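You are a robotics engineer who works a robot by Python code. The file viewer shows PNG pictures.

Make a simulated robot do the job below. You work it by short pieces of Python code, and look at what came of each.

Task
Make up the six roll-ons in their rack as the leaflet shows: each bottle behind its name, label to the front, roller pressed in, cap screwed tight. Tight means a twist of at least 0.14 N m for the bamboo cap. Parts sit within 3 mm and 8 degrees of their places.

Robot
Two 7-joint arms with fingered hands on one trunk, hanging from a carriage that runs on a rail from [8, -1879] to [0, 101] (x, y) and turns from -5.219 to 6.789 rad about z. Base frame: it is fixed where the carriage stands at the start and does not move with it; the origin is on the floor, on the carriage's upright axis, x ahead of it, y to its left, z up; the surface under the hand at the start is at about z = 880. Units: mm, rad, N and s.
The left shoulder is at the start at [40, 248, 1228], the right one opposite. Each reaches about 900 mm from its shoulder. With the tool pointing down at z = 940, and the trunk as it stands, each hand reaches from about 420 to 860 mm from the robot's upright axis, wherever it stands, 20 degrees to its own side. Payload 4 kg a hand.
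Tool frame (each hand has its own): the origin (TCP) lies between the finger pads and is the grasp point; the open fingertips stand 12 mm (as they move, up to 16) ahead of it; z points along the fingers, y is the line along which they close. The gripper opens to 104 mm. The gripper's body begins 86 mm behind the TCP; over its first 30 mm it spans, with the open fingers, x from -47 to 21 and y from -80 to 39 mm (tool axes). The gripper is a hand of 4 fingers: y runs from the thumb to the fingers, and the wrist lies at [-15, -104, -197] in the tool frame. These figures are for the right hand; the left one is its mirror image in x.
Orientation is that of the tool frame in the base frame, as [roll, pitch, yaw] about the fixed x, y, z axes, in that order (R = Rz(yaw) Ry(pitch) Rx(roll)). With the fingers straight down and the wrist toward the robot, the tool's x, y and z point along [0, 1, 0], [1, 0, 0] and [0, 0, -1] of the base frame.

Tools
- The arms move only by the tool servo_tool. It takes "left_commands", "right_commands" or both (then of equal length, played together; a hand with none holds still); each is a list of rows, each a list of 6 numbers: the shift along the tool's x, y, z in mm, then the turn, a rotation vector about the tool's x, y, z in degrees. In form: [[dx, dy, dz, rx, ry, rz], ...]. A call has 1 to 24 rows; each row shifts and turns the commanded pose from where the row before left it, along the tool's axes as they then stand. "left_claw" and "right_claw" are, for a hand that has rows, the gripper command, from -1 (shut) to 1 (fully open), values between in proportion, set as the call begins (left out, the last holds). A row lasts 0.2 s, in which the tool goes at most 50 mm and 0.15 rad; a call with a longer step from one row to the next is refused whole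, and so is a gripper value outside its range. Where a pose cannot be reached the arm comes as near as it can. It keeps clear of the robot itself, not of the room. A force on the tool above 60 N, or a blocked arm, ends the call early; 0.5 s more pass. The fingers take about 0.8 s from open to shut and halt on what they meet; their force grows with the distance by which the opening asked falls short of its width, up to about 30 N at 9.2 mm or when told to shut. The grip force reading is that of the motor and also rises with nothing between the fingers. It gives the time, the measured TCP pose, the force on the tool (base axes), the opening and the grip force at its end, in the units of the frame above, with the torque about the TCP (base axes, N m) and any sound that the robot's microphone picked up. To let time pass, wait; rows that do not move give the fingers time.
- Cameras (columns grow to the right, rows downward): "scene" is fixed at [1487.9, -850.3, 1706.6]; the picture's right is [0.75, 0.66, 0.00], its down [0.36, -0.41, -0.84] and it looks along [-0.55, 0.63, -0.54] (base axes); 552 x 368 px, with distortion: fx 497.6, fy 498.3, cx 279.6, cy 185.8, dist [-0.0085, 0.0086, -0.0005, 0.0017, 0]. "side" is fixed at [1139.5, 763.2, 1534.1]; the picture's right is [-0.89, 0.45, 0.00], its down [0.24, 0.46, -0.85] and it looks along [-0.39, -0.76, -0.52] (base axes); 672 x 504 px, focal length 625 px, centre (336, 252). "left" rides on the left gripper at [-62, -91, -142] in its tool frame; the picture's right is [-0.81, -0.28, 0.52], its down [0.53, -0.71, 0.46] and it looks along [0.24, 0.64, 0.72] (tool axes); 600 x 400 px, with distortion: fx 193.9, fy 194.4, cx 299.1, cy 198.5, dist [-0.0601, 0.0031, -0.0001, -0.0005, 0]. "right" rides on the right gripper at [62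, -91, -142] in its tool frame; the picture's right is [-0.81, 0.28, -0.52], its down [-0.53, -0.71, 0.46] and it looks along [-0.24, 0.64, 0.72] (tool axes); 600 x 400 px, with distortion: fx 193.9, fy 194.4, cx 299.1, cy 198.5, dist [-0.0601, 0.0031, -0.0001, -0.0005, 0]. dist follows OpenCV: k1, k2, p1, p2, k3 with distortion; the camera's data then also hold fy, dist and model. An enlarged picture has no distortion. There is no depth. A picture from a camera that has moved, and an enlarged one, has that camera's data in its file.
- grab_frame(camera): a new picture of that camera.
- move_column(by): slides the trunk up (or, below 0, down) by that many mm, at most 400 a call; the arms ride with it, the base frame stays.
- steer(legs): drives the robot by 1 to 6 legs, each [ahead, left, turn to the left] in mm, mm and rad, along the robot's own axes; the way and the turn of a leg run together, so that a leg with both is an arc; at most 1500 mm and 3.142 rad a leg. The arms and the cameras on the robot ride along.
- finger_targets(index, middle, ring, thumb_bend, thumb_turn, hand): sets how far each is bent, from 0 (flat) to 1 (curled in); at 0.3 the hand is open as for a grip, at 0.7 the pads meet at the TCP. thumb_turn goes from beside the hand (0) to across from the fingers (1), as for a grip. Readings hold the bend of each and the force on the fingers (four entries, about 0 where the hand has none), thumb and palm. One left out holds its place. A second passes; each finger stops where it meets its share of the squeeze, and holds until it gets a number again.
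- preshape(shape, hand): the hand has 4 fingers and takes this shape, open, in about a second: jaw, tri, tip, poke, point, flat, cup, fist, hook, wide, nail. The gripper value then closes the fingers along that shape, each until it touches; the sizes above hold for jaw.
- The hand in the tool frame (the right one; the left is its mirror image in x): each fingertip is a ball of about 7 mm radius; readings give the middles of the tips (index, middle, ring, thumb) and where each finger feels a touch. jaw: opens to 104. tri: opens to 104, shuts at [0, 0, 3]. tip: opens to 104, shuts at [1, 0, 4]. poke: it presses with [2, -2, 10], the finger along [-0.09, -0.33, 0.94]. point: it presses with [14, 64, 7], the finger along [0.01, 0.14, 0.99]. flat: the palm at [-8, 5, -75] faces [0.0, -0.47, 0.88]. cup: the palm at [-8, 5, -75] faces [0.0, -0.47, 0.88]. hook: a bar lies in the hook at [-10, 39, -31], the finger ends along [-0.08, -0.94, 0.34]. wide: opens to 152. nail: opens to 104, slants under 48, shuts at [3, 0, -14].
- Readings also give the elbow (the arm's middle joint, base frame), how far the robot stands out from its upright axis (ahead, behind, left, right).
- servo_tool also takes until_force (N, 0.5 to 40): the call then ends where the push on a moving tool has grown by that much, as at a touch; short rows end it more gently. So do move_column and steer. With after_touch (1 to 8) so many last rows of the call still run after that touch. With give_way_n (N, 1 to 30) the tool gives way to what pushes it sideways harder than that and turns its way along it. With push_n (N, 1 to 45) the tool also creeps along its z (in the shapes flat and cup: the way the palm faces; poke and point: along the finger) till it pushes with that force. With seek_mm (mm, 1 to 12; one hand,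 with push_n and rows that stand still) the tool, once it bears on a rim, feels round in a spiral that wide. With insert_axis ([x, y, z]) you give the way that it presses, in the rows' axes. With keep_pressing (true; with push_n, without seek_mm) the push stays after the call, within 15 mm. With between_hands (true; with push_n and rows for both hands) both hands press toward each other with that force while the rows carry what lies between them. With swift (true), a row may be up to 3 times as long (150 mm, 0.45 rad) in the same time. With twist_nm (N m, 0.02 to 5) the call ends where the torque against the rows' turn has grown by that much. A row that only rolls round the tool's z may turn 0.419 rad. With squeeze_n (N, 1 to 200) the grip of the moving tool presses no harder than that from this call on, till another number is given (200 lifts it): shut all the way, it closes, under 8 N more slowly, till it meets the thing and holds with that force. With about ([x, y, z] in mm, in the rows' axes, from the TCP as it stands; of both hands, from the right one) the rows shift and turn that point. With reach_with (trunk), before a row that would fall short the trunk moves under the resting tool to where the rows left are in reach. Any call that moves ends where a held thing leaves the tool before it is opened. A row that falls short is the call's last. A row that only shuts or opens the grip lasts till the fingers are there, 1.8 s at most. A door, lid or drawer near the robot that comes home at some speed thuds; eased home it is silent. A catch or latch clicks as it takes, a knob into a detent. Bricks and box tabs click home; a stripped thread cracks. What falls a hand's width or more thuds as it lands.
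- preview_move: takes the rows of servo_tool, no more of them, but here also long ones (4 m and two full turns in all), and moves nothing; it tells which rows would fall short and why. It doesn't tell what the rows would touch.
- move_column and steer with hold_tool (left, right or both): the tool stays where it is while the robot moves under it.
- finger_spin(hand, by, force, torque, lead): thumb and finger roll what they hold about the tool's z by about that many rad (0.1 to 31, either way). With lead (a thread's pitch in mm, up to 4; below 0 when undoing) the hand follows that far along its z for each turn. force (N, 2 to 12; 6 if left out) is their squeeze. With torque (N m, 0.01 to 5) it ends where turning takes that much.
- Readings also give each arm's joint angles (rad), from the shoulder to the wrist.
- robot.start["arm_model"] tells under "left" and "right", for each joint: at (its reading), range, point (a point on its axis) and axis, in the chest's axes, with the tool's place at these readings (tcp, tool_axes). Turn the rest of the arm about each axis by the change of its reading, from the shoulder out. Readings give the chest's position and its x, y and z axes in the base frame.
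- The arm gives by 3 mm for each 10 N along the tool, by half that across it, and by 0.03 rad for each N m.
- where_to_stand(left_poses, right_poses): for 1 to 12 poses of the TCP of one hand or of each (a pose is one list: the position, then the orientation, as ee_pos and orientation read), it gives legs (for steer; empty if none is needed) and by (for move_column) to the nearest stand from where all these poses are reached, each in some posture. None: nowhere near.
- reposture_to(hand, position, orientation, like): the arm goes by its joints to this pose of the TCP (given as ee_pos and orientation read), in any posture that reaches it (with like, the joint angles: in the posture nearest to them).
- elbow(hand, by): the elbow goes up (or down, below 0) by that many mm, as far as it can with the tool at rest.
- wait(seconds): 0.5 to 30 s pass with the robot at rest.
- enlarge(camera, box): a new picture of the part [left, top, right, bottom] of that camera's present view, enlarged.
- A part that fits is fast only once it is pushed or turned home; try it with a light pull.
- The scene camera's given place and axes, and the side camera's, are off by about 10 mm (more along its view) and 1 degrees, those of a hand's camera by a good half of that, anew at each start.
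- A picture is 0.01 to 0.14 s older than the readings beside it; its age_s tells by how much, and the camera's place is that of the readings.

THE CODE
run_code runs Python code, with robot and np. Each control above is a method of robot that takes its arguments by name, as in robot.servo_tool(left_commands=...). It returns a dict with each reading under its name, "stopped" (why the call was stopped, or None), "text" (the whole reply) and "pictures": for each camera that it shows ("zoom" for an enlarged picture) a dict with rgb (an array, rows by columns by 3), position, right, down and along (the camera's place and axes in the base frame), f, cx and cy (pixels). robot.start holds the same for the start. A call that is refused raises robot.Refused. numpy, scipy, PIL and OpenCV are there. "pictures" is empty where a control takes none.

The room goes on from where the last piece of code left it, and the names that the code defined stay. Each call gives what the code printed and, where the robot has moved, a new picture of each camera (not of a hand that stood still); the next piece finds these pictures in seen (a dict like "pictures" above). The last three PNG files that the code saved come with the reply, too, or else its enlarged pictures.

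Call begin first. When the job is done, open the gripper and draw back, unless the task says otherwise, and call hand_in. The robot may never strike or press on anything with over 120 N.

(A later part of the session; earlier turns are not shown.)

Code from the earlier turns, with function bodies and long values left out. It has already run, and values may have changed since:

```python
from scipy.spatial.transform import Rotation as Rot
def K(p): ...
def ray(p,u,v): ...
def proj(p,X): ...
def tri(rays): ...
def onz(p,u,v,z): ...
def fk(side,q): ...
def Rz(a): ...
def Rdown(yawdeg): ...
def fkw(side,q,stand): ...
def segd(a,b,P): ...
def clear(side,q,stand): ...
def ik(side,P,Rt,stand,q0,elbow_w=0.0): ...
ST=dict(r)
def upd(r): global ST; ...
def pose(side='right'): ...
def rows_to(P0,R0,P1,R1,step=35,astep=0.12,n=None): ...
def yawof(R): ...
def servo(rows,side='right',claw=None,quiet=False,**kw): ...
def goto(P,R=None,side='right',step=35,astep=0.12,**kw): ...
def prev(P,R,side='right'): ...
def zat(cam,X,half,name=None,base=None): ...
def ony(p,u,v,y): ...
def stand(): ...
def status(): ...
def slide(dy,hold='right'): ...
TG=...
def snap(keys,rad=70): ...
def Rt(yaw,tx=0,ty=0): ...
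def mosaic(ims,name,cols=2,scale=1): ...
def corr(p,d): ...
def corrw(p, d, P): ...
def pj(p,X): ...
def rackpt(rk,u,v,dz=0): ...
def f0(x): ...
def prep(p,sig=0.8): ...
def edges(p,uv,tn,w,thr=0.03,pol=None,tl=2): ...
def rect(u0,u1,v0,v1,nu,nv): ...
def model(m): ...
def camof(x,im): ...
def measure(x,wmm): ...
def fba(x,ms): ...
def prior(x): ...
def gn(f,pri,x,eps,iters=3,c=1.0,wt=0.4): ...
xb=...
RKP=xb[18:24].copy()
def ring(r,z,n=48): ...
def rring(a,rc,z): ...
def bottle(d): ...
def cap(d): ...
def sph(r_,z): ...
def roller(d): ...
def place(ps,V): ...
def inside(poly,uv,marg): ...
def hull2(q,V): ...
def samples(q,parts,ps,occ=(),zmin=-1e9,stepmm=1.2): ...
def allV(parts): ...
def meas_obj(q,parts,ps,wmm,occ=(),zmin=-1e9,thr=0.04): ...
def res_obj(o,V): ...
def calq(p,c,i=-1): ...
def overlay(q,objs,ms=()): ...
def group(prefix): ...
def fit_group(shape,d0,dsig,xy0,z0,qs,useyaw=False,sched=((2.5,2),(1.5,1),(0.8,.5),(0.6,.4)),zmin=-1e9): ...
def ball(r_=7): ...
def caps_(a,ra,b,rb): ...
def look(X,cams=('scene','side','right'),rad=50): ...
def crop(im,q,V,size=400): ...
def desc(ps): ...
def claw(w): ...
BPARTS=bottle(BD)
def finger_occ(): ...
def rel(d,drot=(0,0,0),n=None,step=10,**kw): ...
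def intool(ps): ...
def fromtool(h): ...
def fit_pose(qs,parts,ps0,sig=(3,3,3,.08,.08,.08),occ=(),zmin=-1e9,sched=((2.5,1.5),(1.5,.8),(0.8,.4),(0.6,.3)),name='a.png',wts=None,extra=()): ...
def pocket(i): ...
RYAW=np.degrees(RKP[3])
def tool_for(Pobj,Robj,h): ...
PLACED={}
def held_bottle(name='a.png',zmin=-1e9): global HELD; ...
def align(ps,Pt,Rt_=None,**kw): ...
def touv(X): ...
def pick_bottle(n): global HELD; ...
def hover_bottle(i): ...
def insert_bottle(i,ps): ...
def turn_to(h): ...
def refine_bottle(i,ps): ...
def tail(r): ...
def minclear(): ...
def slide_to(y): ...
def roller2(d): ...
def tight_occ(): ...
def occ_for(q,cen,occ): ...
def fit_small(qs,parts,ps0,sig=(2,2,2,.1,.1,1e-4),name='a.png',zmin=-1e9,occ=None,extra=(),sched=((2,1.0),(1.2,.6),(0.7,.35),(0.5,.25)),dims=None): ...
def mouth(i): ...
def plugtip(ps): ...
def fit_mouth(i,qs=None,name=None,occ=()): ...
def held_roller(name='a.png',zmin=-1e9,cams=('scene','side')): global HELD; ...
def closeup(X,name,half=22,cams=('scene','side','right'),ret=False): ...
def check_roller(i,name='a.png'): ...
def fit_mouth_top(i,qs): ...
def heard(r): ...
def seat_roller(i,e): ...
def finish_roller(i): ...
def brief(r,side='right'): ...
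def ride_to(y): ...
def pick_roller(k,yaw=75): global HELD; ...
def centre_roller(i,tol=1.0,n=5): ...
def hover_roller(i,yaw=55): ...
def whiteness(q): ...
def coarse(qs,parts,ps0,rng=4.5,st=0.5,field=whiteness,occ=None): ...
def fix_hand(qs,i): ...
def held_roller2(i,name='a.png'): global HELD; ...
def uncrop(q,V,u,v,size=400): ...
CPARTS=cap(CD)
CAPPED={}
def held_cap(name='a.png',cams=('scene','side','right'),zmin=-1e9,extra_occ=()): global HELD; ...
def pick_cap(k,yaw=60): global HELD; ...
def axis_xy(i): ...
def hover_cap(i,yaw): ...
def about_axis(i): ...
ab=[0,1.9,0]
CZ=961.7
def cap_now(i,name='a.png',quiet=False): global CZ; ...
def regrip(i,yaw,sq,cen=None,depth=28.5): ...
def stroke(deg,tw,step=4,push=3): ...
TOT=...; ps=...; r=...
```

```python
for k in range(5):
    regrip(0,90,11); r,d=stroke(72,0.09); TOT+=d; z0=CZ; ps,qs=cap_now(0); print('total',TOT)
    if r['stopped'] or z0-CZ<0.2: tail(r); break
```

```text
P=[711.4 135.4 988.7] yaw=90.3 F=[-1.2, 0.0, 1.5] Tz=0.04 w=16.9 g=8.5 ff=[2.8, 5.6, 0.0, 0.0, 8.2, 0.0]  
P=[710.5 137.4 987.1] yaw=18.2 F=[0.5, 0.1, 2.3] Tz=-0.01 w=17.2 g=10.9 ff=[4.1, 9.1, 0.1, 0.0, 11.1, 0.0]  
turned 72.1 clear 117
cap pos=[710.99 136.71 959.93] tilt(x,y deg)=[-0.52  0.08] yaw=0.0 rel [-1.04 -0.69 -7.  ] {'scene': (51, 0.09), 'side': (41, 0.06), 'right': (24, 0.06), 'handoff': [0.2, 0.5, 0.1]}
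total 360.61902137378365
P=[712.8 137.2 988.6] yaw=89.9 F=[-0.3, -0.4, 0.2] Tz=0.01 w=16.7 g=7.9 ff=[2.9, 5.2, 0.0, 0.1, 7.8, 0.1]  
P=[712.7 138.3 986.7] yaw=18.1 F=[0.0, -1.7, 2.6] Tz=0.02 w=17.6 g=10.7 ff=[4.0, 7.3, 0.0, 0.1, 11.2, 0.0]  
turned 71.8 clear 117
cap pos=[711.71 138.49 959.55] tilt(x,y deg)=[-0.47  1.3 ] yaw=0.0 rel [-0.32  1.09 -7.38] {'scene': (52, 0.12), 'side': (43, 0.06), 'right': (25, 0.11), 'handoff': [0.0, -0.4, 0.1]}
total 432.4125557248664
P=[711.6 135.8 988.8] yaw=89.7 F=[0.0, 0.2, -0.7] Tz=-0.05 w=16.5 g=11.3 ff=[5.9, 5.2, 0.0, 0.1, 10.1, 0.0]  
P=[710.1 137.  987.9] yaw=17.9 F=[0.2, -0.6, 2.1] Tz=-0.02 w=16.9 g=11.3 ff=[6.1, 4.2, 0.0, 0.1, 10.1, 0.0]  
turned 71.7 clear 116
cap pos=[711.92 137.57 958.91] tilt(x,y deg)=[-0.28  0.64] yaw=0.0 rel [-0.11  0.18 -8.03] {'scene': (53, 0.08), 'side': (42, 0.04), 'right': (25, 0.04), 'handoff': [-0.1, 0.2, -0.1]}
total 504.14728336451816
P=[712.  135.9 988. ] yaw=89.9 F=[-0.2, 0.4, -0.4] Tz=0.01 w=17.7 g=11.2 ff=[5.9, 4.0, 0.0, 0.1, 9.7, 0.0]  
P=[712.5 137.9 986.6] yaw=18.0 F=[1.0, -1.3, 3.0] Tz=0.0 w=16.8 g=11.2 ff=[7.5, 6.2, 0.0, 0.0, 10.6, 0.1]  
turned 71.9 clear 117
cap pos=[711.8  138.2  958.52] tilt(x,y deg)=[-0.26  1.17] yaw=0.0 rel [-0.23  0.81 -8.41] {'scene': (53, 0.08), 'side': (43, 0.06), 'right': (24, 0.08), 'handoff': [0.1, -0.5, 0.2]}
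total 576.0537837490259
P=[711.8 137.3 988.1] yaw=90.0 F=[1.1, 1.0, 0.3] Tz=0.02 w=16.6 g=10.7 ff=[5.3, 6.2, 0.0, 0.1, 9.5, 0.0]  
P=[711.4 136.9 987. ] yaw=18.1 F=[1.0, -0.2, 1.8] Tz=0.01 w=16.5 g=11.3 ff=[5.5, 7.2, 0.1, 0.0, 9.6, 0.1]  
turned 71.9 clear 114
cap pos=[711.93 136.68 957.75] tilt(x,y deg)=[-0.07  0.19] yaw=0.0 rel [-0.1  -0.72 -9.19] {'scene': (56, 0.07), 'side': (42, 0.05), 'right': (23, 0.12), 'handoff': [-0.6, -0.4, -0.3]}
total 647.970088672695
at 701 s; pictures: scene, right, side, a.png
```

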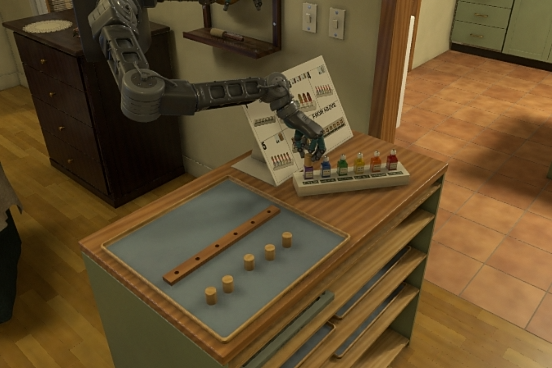

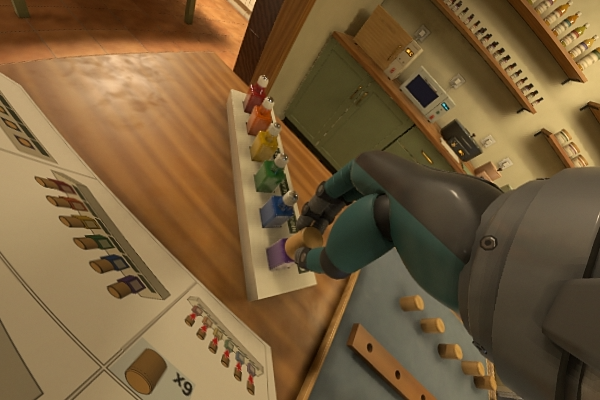

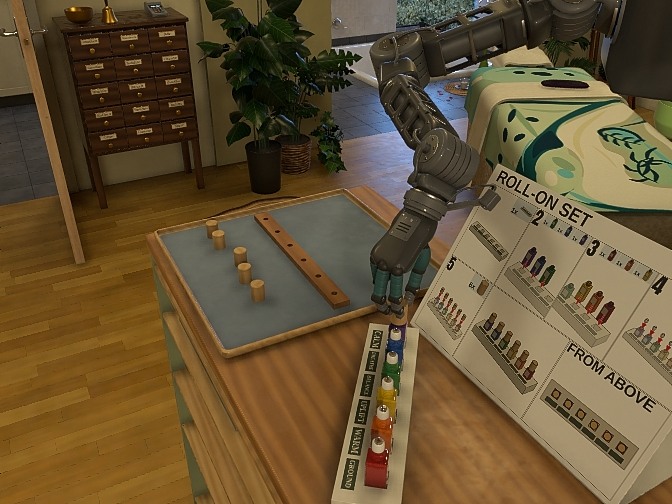

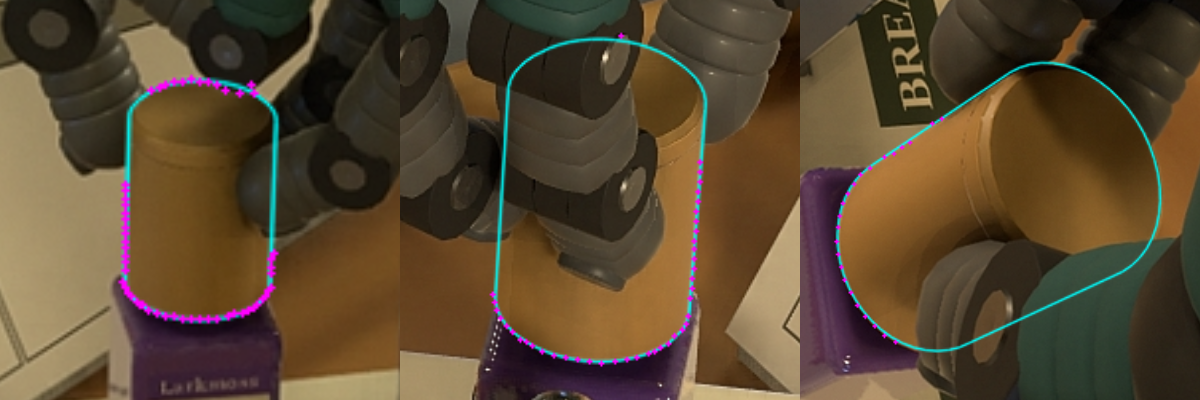

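```python
for k in range(7):
    regrip(0,94,11); r,d=stroke(72,0.09); TOT+=d; z0=CZ; ps,qs=cap_now(0); print('total',TOT)
    if r['stopped'] or z0-CZ<0.15 or minclear()<105: tail(r); break
```

```text
P=[712.1 136.6 985.2] yaw=94.0 F=[0.0, 0.3, 0.3] Tz=0.0 w=17.1 g=10.9 ff=[5.4, 4.7, 0.0, 0.0, 10.0, 0.1]  
P=[710.9 137.1 984.1] yaw=22.0 F=[0.5, -1.2, 1.7] Tz=0.01 w=16.9 g=10.9 ff=[5.6, 6.2, 0.0, 0.1, 10.6, 0.0]  
turned 72.0 clear 117
cap pos=[711.38 137.36 957.46] tilt(x,y deg)=[-0.55  0.5 ] yaw=0.0 rel [-0.65 -0.04 -9.47] {'scene': (53, 0.09), 'side': (42, 0.05), 'right': (25, 0.07), 'handoff': [-0.6, 0.3, -0.4]}
total 719.9457839162583
P=[711.4 135.2 985.8] yaw=93.9 F=[-0.5, 0.0, 0.6] Tz=0.0 w=17.9 g=9.0 ff=[3.8, 3.4, 0.1, 0.0, 7.4, 0.0]  
P=[712.3 135.8 983.6] yaw=22.0 F=[0.8, -0.2, 2.1] Tz=0.0 w=16.7 g=11.3 ff=[6.1, 5.6, 0.0, 0.0, 9.7, 0.0]  
turned 71.9 clear 117
cap pos=[711.36 136.93 956.99] tilt(x,y deg)=[-0.5   0.61] yaw=0.0 rel [-0.67 -0.46 -9.95] {'scene': (54, 0.07), 'side': (42, 0.07), 'right': (24, 0.32), 'handoff': [-0.2, -0.9, -0.0]}
total 791.8625578460487
P=[713.6 135.  984. ] yaw=94.3 F=[-0.3, -1.0, 0.5] Tz=0.02 w=17.2 g=11.0 ff=[6.6, 5.0, 0.0, 0.0, 10.5, 0.0]  
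P=[711.9 136.1 985. ] yaw=22.3 F=[0.7, 0.0, 3.0] Tz=0.05 w=16.2 g=11.4 ff=[7.0, 5.0, 0.0, 0.0, 10.6, 0.1]  
turned 72.0 clear 118
cap pos=[711.66 137.56 956.57] tilt(x,y deg)=[-0.56  0.65] yaw=0.0 rel [ -0.37   0.17 -10.36] {'scene': (55, 0.08), 'side': (44, 0.06), 'right': (24, 0.05), 'handoff': [-0.0, -0.2, 0.0]}
total 863.8940612656879
P=[711.8 136.3 985.6] yaw=93.9 F=[-0.6, -0.1, 0.7] Tz=0.03 w=16.8 g=7.5 ff=[3.3, 4.3, 0.0, 0.0, 6.7, 0.0]  
P=[709.8 137.6 984.6] yaw=22.1 F=[0.5, 1.3, 2.3] Tz=0.03 w=14.9 g=10.6 ff=[5.1, 6.9, 0.0, 0.0, 9.4, 0.0]  
turned 71.8 clear 115
cap pos=[711.48 136.16 956.09] tilt(x,y deg)=[-0.25  0.05] yaw=0.0 rel [ -0.55  -1.24 -10.85] {'scene': (54, 0.05), 'side': (35, 0.06), 'right': (20, 0.4), 'handoff': [-0.5, -0.4, -0.3]}
total 935.6966786649291
P=[713.4 137.1 983.4] yaw=93.7 F=[-1.0, 0.9, -0.3] Tz=-0.03 w=14.9 g=7.7 ff=[5.2, 3.5, 0.0, 0.0, 7.8, 0.0]  
P=[712.2 136.1 982.8] yaw=22.0 F=[-0.3, -1.0, 4.0] Tz=0.0 w=14.8 g=11.1 ff=[6.2, 5.4, 0.0, 0.1, 11.8, 0.0]  
turned 71.7 clear 116
cap pos=[711.61 137.43 955.73] tilt(x,y deg)=[-0.35  0.56] yaw=0.0 rel [ -0.42   0.03 -11.21] {'scene': (50, 0.06), 'side': (42, 0.05), 'right': (24, 0.11), 'handoff': [0.6, 0.0, 0.4]}
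total 1007.3847957527367
P=[711.5 137.4 983.8] yaw=93.9 F=[-0.3, -0.3, 1.1] Tz=0.02 w=15.0 g=7.7 ff=[3.9, 4.3, 0.0, 0.0, 7.8, 0.1]  
P=[710.9 138.  982.2] yaw=21.8 F=[1.0, -0.4, 2.6] Tz=0.03 w=17.3 g=10.4 ff=[5.3, 6.3, 0.0, 0.0, 10.5, 0.0]  
turned 72.1 clear 113
cap pos=[711.16 137.97 955.27] tilt(x,y deg)=[-0.38  0.46] yaw=0.0 rel [ -0.87   0.57 -11.67] {'scene': (54, 0.11), 'side': (40, 0.1), 'right': (25, 0.08), 'handoff': [-0.5, 0.4, -0.4]}
total 1079.4734251698294
P=[710.2 135.8 984.6] yaw=94.2 F=[0.4, -0.1, 0.1] Tz=-0.05 w=17.3 g=7.8 ff=[3.7, 4.4, 0.1, 0.0, 7.8, 0.0]  
P=[710.1 136.4 982.8] yaw=29.2 F=[0.6, -0.6, 1.1] Tz=0.11 w=17.3 g=11.1 ff=[5.5, 6.3, 0.0, 0.0, 10.8, 0.0] STOP stopped in row 17 (right hand): the torque grew by the amount asked; t 
turned 65.0 clear 123
cap pos=[711.85 137.02 954.77] tilt(x,y deg)=[-0.2   0.33] yaw=0.0 rel [ -0.18  -0.38 -12.16] {'scene': (59, 0.06), 'side': (43, 0.06), 'right': (26, 0.05), 'handoff': [-0.1, -0.5, 0.0]}
total 1144.457638961659
>> stopped in row 17 (right hand): the torque grew by the amount asked; the commanded pose is now the measured one
at 770 s; pictures: scene, right, side, a.png
```

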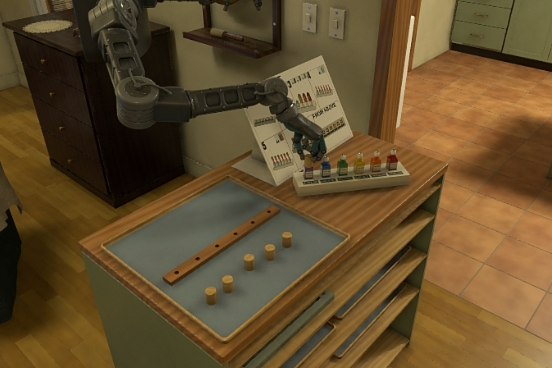

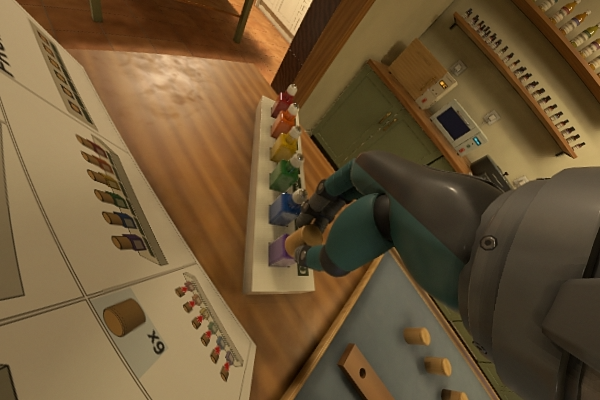

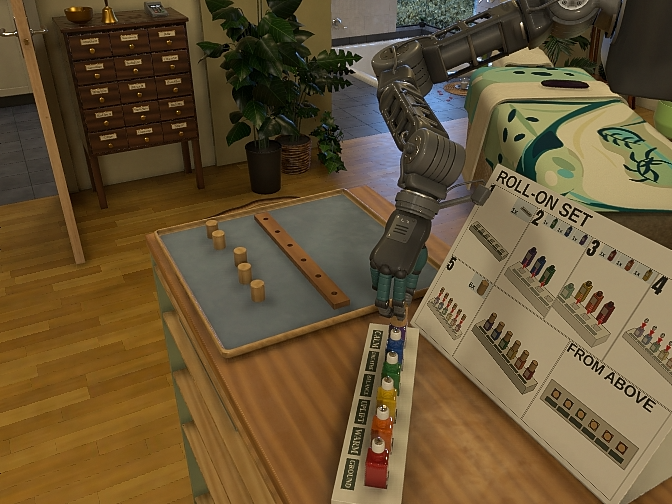

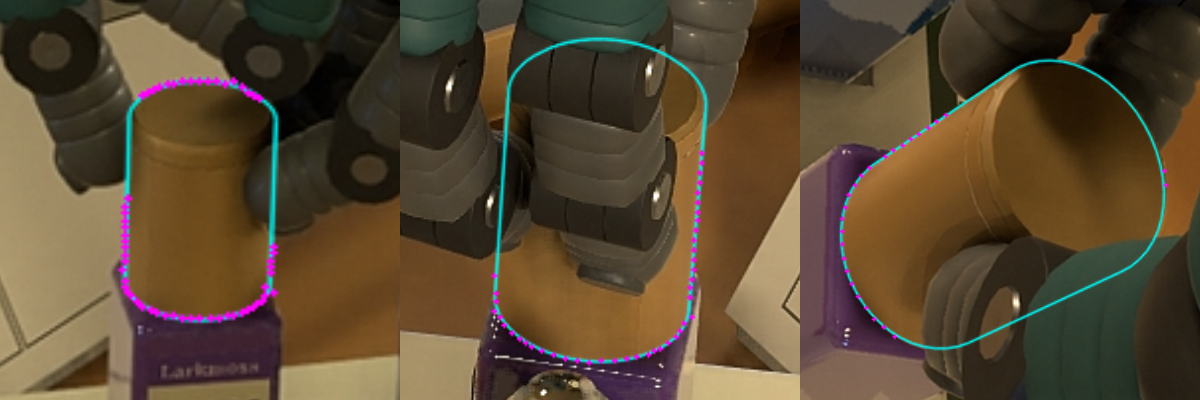

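```python
def torque(n=8):
    T=[];F=[];snd=[]
    for k in range(n):
        r=upd(robot.wait(seconds=0.5)); T.append(r['right_wrist_torque'][2]); F.append(r['right_ft_force']); snd+=heard(r)
    return float(np.mean(T)),np.mean(F,0),snd
def rack_check(name='b.png'):
    """re-fit the rack's outline and plates in the two fixed cameras"""
    m0=xb[18:38].copy(); X,T,kind=model(m0); keep=(kind==1)|(kind==2); qs=[]
    for c in ('scene','side'):
        for k in ('r12','r56'): qs.append(look(TG[k]-[10,10,0],cams=(c,))[c])
    d=np.zeros(3)
    def mv(X,d): return (X-pocket(2.5))@Rz(d[2]).T+pocket(2.5)+[d[0],d[1],0]
    for w in (8,4,2.5):
        ms=[]
        for q in qs:
            Xk=mv(X[keep],d); uv=pj(q,Xk); mm,n,ok=edges(q,uv,pj(q,mv(T[keep],d))-uv,w,0.08); ms.append((q,X[keep][ok],mm[ok],n[ok]))
        f=lambda d: np.concatenate([((pj(q,mv(Xo,d))-mm)*n).sum(1) for q,Xo,mm,n in ms])
        d,J=gn(f,lambda d:d/np.array([20,20,.2]),d,np.array([.01,.01,1e-5]),4,0.5)
    print('rack shift',d[:2],'turn deg',round(np.degrees(d[2]),2),'res',np.median(abs(f(d))).round(2),len(f(d))); return d
def bottle_now(i,name='b.png',cams=('scene','side','right')):
    qs=look(pocket(i)+[0,0,25],cams=cams); capV=place(np.r_[axis_xy(i)[:2],CZ,0,0,0],allV(CPARTS))
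    occ=finger_occ()+[capV]+[place(PLACED[j],allV(BPARTS)) for j in (i-1,i+1) if j in PLACED]
    best=None
    for dy in (0,-4,-7):
        p0=np.r_[pocket(i)+[0,0,-22.7],0,0,RKP[3]-np.pi/2+np.radians(dy)]
        pb,info=fit_pose(qs,[BPARTS[0],BPARTS[2]],p0,sig=(1,1,.5,.015,.015,.08),occ=occ,zmin=919,name=None,sched=((1.5,.8),(0.8,.4),(0.6,.3)))
        sc_=np.mean([v[1] for k,v in info.items() if k!='handoff'])
        if best is None or sc_<best[0]: best=(sc_,pb)
    pb,info=fit_pose(qs,[BPARTS[0],BPARTS[2]],best[1],sig=(1,1,.5,.015,.015,.08),occ=occ,zmin=919,name=name,sched=((0.8,.4),(0.6,.3)))
    Rb=Rot.from_rotvec(pb[3:]).as_matrix(); dy=np.degrees(np.arctan2(Rb[1,0],Rb[0,0]))-(RYAW-90)
    print('bottle',i,desc(pb),'off pocket',touv(pb[:3])-[i*RKP[4],0],'yaw off',round(dy,1),info); return pb,dy
print('now',torque(6))
r=servo([[0]*6]*2,claw=claw(33),quiet=True); print('free',torque(8))
pb,dy=bottle_now(0); d=rack_check()
```

```text
now (0.11, array([ 0.08, -1.1 ,  0.67]), [])
free (0.018750000000000003, array([-0.05,  0.15,  0.11]), [])
bottle 0 pos=[712.57 135.22 894.29] tilt(x,y deg)=[0.04 0.31] yaw=-38.7 off pocket [-0.74  1.3 ] yaw off -1.0 {'scene': (101, 0.05), 'side': (27, 0.17), 'right': (16, 0.07), 'handoff': [-0.0, 0.3, -0.0]}
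rack shift [-0.04  0.01] turn deg -0.0 res 0.11 319
at 779 s; pictures: scene, right, side, b.png
```

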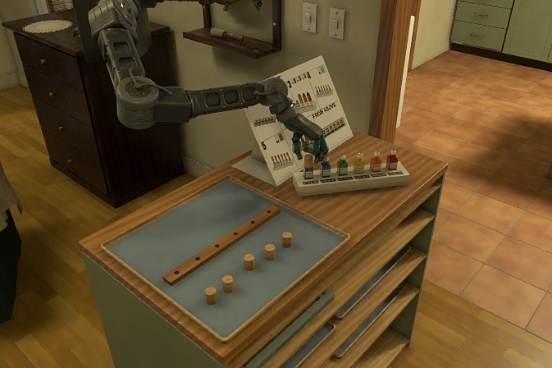

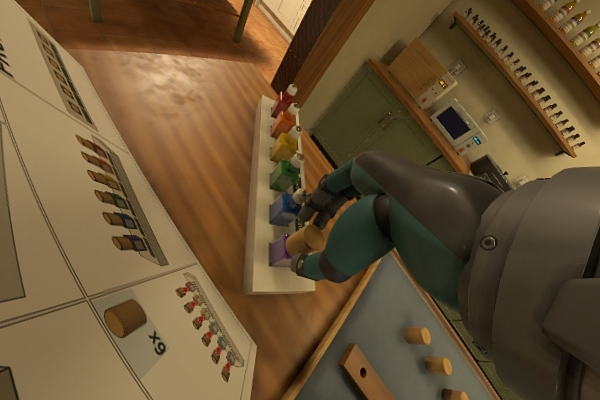

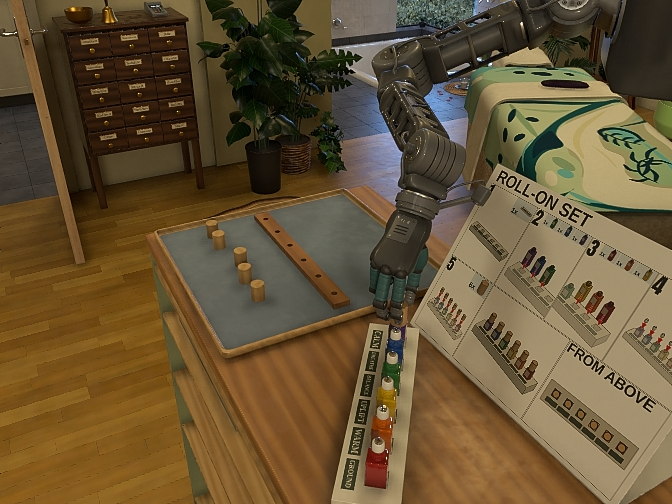

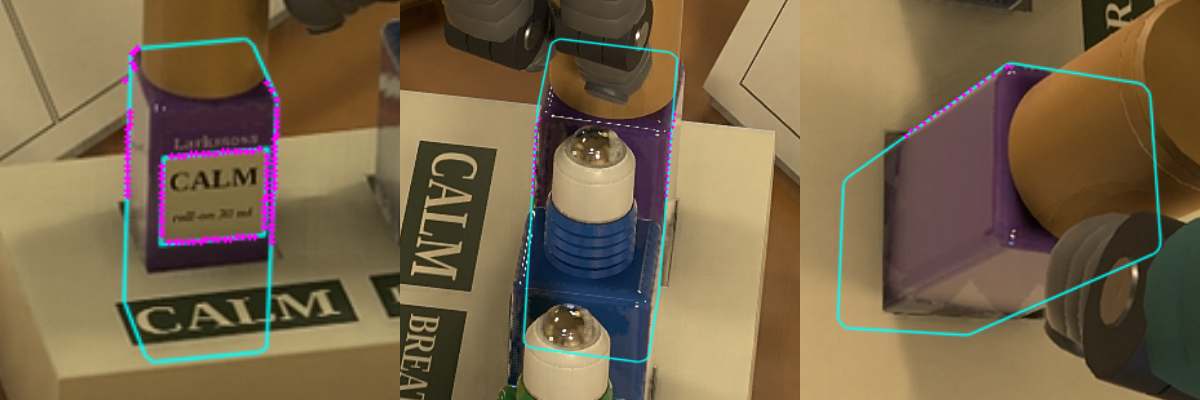

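```python
PLACED[0]=pb
r=regrip(0,85,22); r=upd(robot.wait(seconds=1.0)); brief(r); print(r['right_fingertips'])
T0=torque(6); print('base',T0)
r=servo([[0,0,0,0,0,2]]*20,about=[0,1.0,0],twist_nm=0.10); tail(r)
print(torque(6),yawof(pose()[1]))
```

```text
P=[711.9 134.4 982.1] yaw=85.2 F=[0.3, -0.8, 0.1] Tz=0.01 w=14.2 g=21.9 ff=[10.1, 9.8, 0.0, 0.0, 21.0, 0.0]  
P=[711.8 134.5 982.1] yaw=85.2 F=[0.4, 0.1, 0.2] Tz=0.02 w=14.1 g=22.0 ff=[10.2, 9.9, 0.1, 0.1, 21.0, 0.1]  
[[10.0, 15.0, 3.8], [-9.1, 15.1, 4.6], [-25.5, -5.2, -66.1], [0.1, -15.2, 2.9]]
base (0.04666666666666666, array([-0.27, -0.13, -0.32]), [])
P=[712.6 134.5 982.5] yaw=78.0 F=[-0.6, -0.8, 0.8] Tz=0.13 w=14.2 g=22.0 ff=[14.5, 11.6, 0.1, 0.1, 22.9, 0.1] STOP stopped in row 5 (right hand): the torque grew by the amount asked; th 
>> stopped in row 5 (right hand): the torque grew by the amount asked; the commanded pose is now the measured one
(0.12666666666666668, array([-1.4 , -0.47,  0.43]), []) 77.99009232396023
at 793 s; pictures: scene, right, side
```

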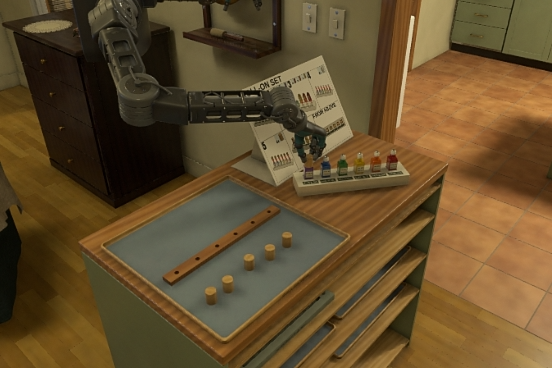

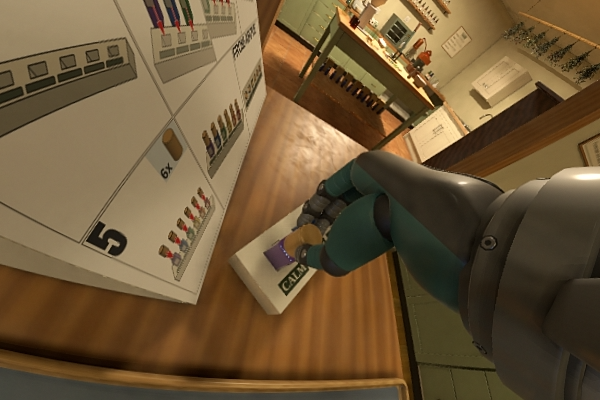

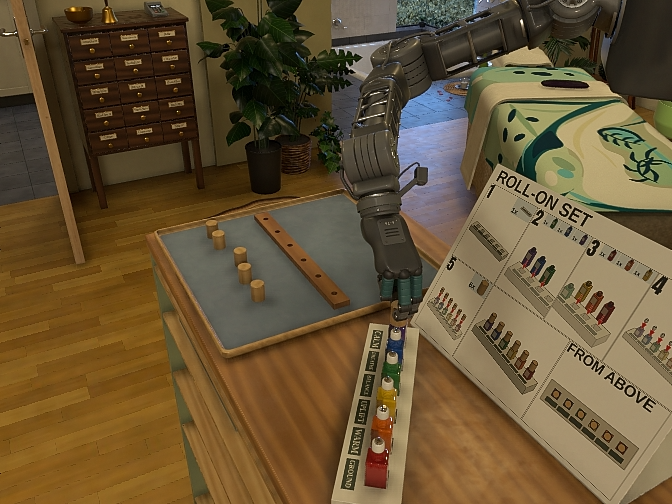

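```python
def creep_up(target=0.195,step=2,maxn=14):
    log=[]
    for k in range(maxn):
        r=servo([[0,0,0,0,0,step],[0]*6],about=[0,1.0,0],quiet=True); s0=heard(r)
        T,F,snd=torque(5)
        if T>target-0.012: T2,F,s2=torque(7); T=(5*T+7*T2)/12; snd+=s2
        log.append((round(yawof(pose()[1]),1),round(T,3))); print(log[-1],F.round(1),ST['right_finger forces'],s0+snd)
        if T>=target or s0+snd: break
    return T
T=creep_up(0.19,2,8); d=rack_check()
```

```text
(np.float64(76.3), 0.174) [-1.6 -1.   0.8] [13.8, 9.6, 0.0, 0.0, 22.3, 0.1] []
(np.float64(74.0), 0.196) [-1.  -0.8  0.2] [13.3, 9.4, 0.1, 0.1, 21.1, 0.0] []
rack shift [-0.03  0.01] turn deg -0.01 res 0.11 319
at 802 s; pictures: scene, right, side, 1163_zoom.png, 1164_zoom.png, 1165_zoom.png
```

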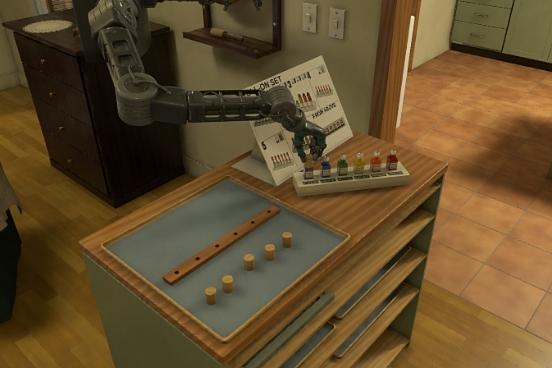

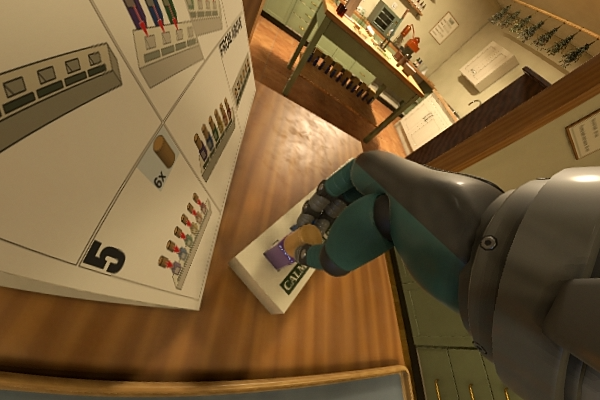

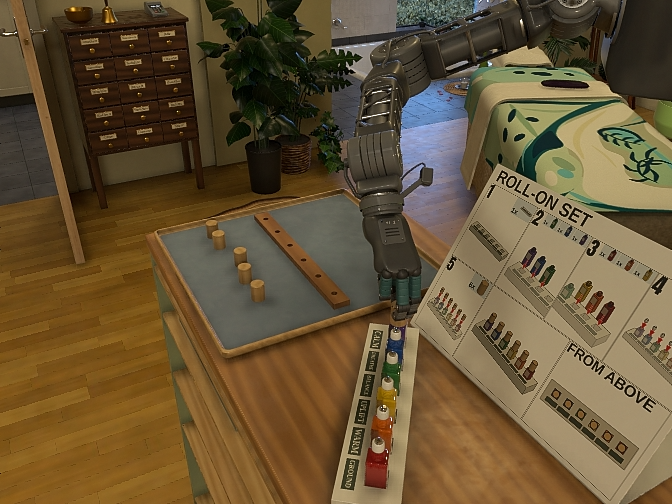

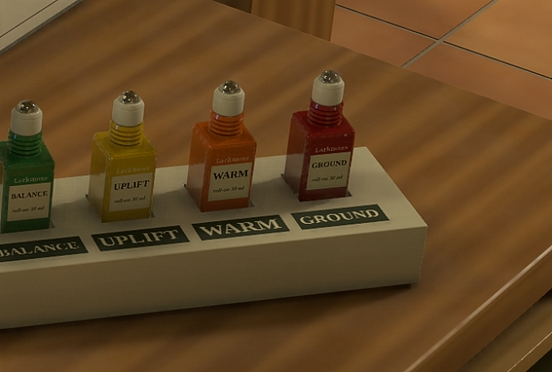

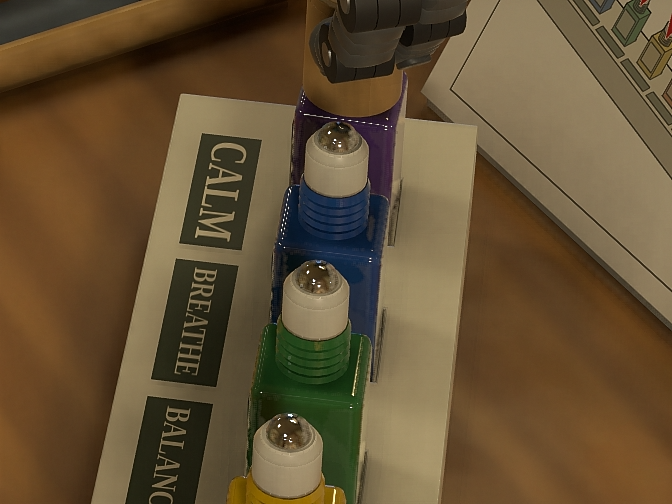

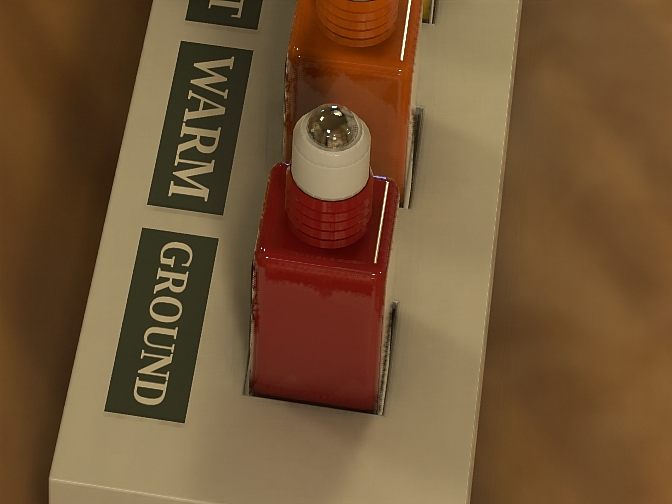

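```python
pb,dy=bottle_now(0,name=None)
def ease(i):
    for k in range(8):
        r=servo([[0,0,0,0,0,-2],[0]*6],about=[0,1.0,0],quiet=True); T,F,snd=torque(3); print(' ease',round(yawof(pose()[1]),1),round(T,3),snd)
        if T<0.045: break
ease(0)
pb,dy=bottle_now(0,name=None)
r=servo([[0]*6]*2,claw=claw(33),quiet=True)
r=rel([0,0,22],step=5,until_force=3); r=rel([0,0,28],step=15,quiet=True)
pb,dy=bottle_now(0); PLACED[0]=pb
ps,qs=cap_now(0); CAPPED[0]=ps
```

```text
bottle 0 pos=[711.69 137.02 893.54] tilt(x,y deg)=[ 0.33 -0.04] yaw=-41.5 off pocket [ 0.14 -0.49] yaw off -3.7 {'scene': (95, 0.07), 'side': (32, 0.07), 'right': (18, 0.22), 'handoff': [0.1, -0.0, -0.0]}
 ease 75.9 0.16 []
 ease 78.1 0.067 []
 ease 79.6 0.003 []
bottle 0 pos=[711.65 136.34 894.8 ] tilt(x,y deg)=[0.32 0.25] yaw=-39.4 off pocket [-0.42 -0.12] yaw off -1.7 {'scene': (98, 0.04), 'side': (30, 0.65), 'right': (21, 0.09), 'handoff': [0.2, -0.2, 0.0]}
P=[ 713.7  135.2 1005.7] yaw=79.6 F=[1.2, -0.4, 0.0] Tz=-0.02 w=33.5 g=0.0 ff=[0.0, 0.0, 0.0, 0.1, 0.0, 0.0]  
bottle 0 pos=[711.63 136.31 893.74] tilt(x,y deg)=[0.28 0.22] yaw=-38.7 off pocket [-0.46 -0.11] yaw off -1.0 {'scene': (100, 0.04), 'side': (23, 0.19), 'right': (22, 0.08), 'handoff': [-0.2, 0.2, -0.0]}
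cap pos=[711.83 136.75 954.67] tilt(x,y deg)=[0.1  0.11] yaw=-0.0 rel [ -0.15   0.17 -12.26] {'scene': (93, 0.08), 'side': (89, 0.12), 'right': (66, 0.12), 'handoff': [0.0, 0.3, 0.3]}
at 813 s; pictures: scene, right, side, b.png, a.png
```

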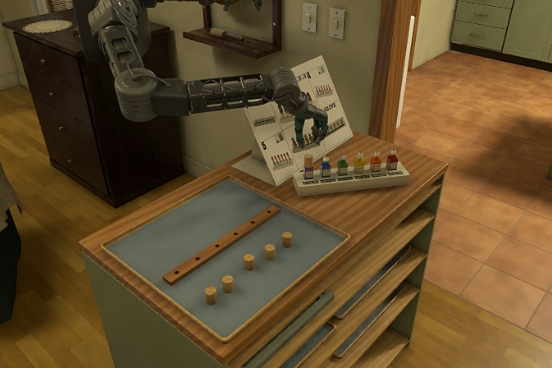

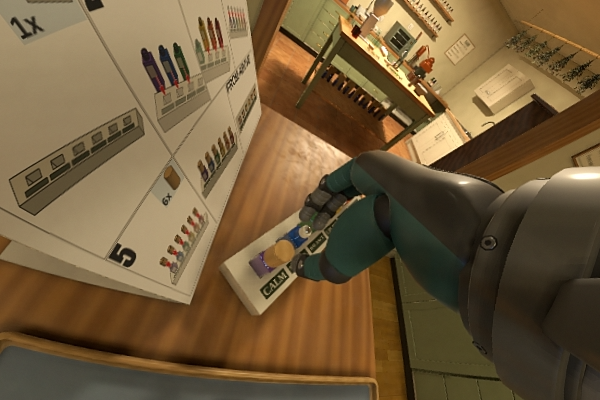

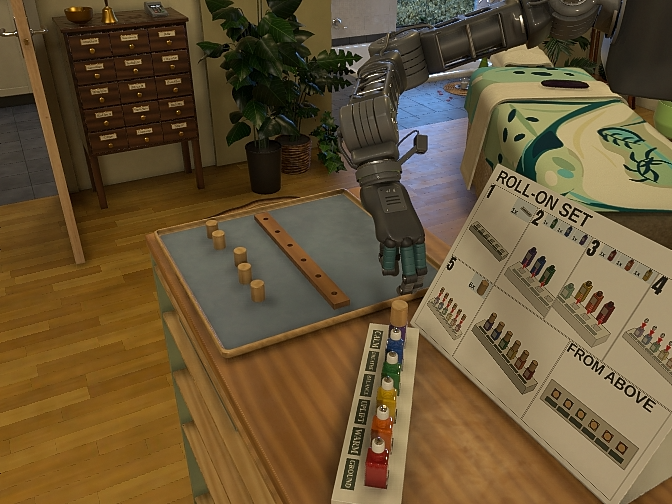

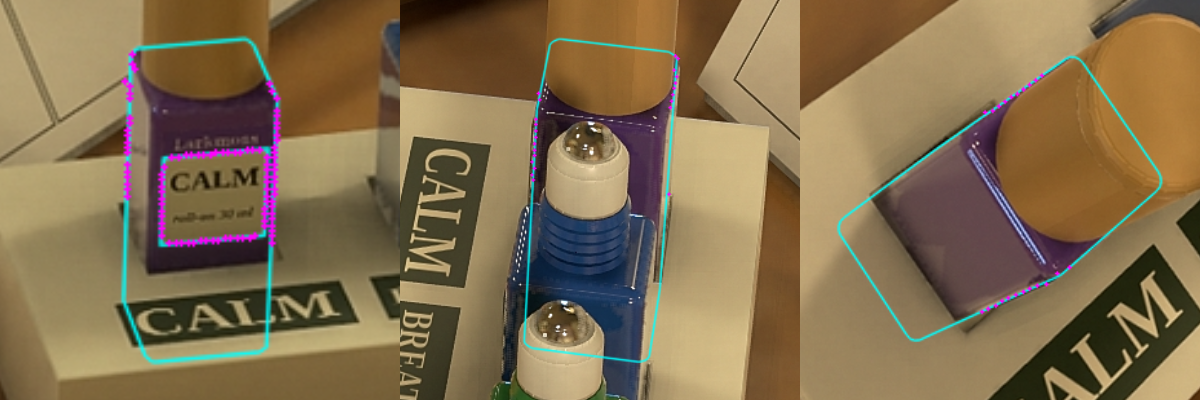

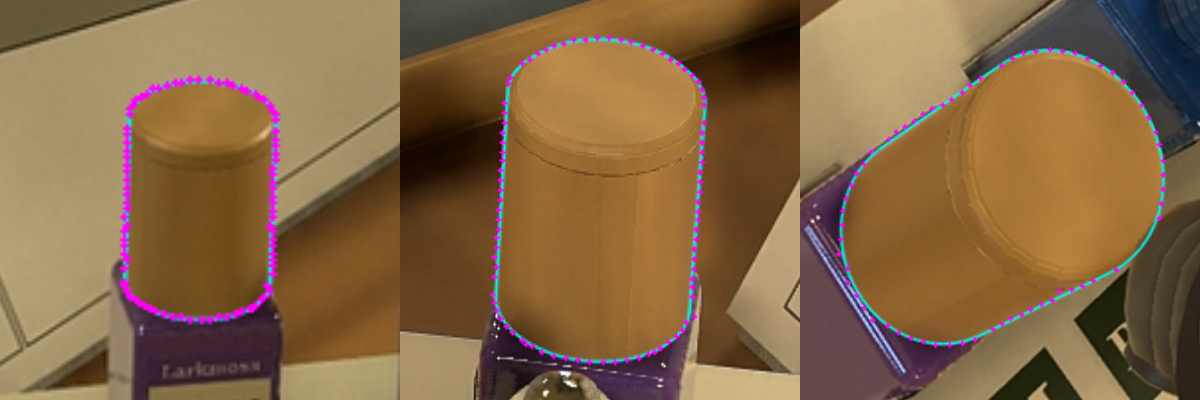

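```python
def set_cap(i):
    global CZ
    r=rel([0,0,-18],n=9,until_force=2.5); assert not r['stopped']
    r=rel([0,0,-16],n=16,until_force=2.5)
    ps=held_cap(extra_occ=[place(p,allV(CPARTS)) for p in CAPPED.values()]); print('rel mouth',ps[:3]-axis_xy(i)); CZ=ps[2]; return ps
r=goto((770,50,1035),Rt(65)); r=goto((835,-80,1020),Rt(60)); status()
slide_to(-50)
ps=pick_cap(4)
r=goto((800,40,1035),Rt(70)); slide_to(50); 
r=upd(robot.elbow(hand='right',by=50)); status(); tail(r)
ps=hover_cap(1,90)
ps=set_cap(1)
```

```text
P=[ 769.1   50.8 1032.4] yaw=65.3 F=[0.2, -0.7, -0.2] Tz=-0.03 w=33.4 g=0.0 ff=[0.0, 0.0, 0.0, 0.0, 0.1, 0.0]  
P=[ 834.7  -80.4 1021.3] yaw=60.0 F=[0.5, 0.0, -0.1] Tz=-0.03 w=33.4 g=0.1 ff=[0.0, 0.0, 0.1, 0.0, 0.0, 0.0]  
stand [  29.     0.8 1337.3] q [0.375, 1.388, -0.485, 1.119, 1.923, -0.902, -0.808] elbow [469.2, -296.9, 1279.6] {'upper': 355, 'fore': 352, 'hand': 278, 'cam': 295} Lelbow [-163.2, 551.0, 1264.4]
P=[ 835.   -80.6 1020.2] yaw=60.0 F=[0.2, 0.5, -0.6] Tz=-0.02 w=33.4 g=0.1 ff=[0.0, 0.0, 0.0, 0.0, 0.0, 0.0]  
stand [ -49.6    0.8 1336.7] q [0.574, 1.236, -0.546, 1.141, 1.651, -0.944, -0.613] elbow [485.1, -339.3, 1247.7] {'upper': 394, 'fore': 367, 'hand': 277, 'cam': 294} Lelbow [-165.3, 468.3, 1266.0]
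>> 
stand [ -49.9    0.8 1336.7] q [0.515, 1.187, -0.517, 1.002, 1.721, -0.913, -0.785] elbow [480.4, -333.4, 1231.6] {'upper': 389, 'fore': 375, 'hand': 285, 'cam': 306} Lelbow [-167.6, 470.8, 1265.4]
P=[ 844.7 -112.7  939.4] yaw=60.0 F=[0.8, 0.0, 0.7] Tz=-0.01 w=35.0 g=0.1 ff=[0.1, 0.0, 0.0, 0.1, 0.0, 0.0]  
offset [  2.13  -1.75 -53.98] {'right': (54, 0.06), 'handoff': [0.0, -0.0, 0.0]}
offset [ -0.19   1.05 -52.68] {'right': (59, 0.11), 'handoff': [0.0, 0.0, 0.0]}
offset [ -0.08   1.25 -52.68] {'right': (59, 0.12), 'handoff': [0.0, 0.0, 0.0]}
P=[ 846.6 -112.   914. ] yaw=60.0 F=[-0.1, 0.2, 1.3] Tz=0.03 w=35.0 g=0.0 ff=[0.0, 0.1, 0.0, 0.1, 0.1, 0.1]  
P=[ 846.7 -112.4  914.1] yaw=60.0 F=[-0.7, 0.1, -0.2] Tz=-0.01 w=17.7 g=7.9 ff=[4.4, 2.5, 0.0, 0.0, 6.6, 0.0]  
[[8.6, 14.0, 3.1], [-8.5, 14.8, 3.3], [-25.6, -6.5, -64.3], [-0.7, -18.0, 3.4]]
P=[ 847.1 -113.8  963.1] yaw=60.0 F=[0.5, -0.9, 1.0] Tz=0.01 w=16.3 g=8.6 ff=[5.4, 3.3, 0.0, 0.0, 8.0, 0.0]  
pos=[ 847.26 -112.61  935.38] tilt(x,y deg)=[-1.76  0.76] yaw=0.0 {'scene': (45, 0.05), 'side': (24, 0.1), 'right': (24, 0.05), 'handoff': [-0.4, 0.1, -0.2]}
   in tool [ 0.63  1.38 27.71] tilt [ 1.56 -0.77]
P=[ 798.5   38.7 1033.2] yaw=70.1 F=[0.6, 0.0, 0.6] Tz=0.0 w=16.2 g=8.8 ff=[6.5, 3.9, 0.0, 0.0, 8.4, 0.0]  
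P=[ 799.9   38.  1033.4] yaw=70.1 F=[0.4, 0.1, 0.6] Tz=-0.05 w=16.4 g=9.0 ff=[6.5, 3.3, 0.1, 0.0, 8.5, 0.0]  
stand [  49.2    0.8 1336. ] q [0.525, 1.278, -0.517, 1.26, 1.728, -0.997, -0.71] elbow [480.5, -249.4, 1257.8] {'upper': 318, 'fore': 281, 'hand': 211, 'cam': 223} Lelbow [-165.6, 566.8, 1264.9]
>> 
stand [  49.3    0.8 1336.2] q [1.018, 1.382, -1.196, 1.26, 1.965, -0.859, -0.759] elbow [487.0, -251.3, 1300.2] {'upper': 330, 'fore': 291, 'hand': 212, 'cam': 224} Lelbow [-165.6, 566.8, 1264.9]
>> 
P=[ 745.3  175.4 1035.2] yaw=90.0 F=[0.6, -0.3, 0.4] Tz=0.03 w=15.5 g=8.5 ff=[5.7, 3.5, 0.0, 0.1, 8.2, 0.0]  
stand [  49.7    0.8 1338.4] q [1.148, 1.126, -1.251, 1.229, 1.901, -0.983, -0.859] elbow [515.6, -177.9, 1280.1] {'upper': 274, 'fore': 217, 'hand': 163, 'cam': 179} Lelbow [-167.7, 570.7, 1266.4]
pos=[744.59 178.46 987.98] tilt(x,y deg)=[-1.5   0.37] yaw=30.1 {'scene': (36, 0.15), 'side': (38, 0.09), 'right': (23, 0.05), 'handoff': [-0.1, 0.2, 0.1]}
   in tool [-0.72  0.5  27.52] tilt [1.56 0.28]
err [ -0.68  -0.75 -21.  ]
pos=[744.05 178.42 988.18] tilt(x,y deg)=[ 0.55 -0.28] yaw=30.0 {'scene': (38, 0.12), 'side': (40, 0.1), 'right': (24, 0.16), 'handoff': [-0.8, 0.5, 0.0]}
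   in tool [-0.37  1.29 28.54] tilt [1.11 0.38]
err [ -0.14  -0.72 -21.2 ]
P=[745.  176.9 998.7] yaw=89.9 F=[0.0, -0.1, -0.3] Tz=0.0 w=14.9 g=10.0 ff=[6.4, 3.1, 0.0, 0.0, 8.2, 0.0]  
P=[744.5 177.  989.6] yaw=89.9 F=[0.8, 0.8, 1.0] Tz=0.01 w=15.0 g=8.5 ff=[7.1, 4.0, 0.1, 0.0, 9.0, 0.0] STOP stopped in row 12 (right hand): the force on the tool changed by as mu 
pos=[744.23 178.31 962.21] tilt(x,y deg)=[-0.   -0.39] yaw=30.0 {'scene': (39, 0.11), 'side': (39, 0.04), 'right': (21, 0.08), 'handoff': [0.5, 0.4, 0.4]}
   in tool [-0.53  0.99 27.4 ] tilt [1.67 0.27]
rel mouth [ 0.33  0.6  -4.77]
at 843 s; pictures: scene, right, left, side, c.png, a.png
```

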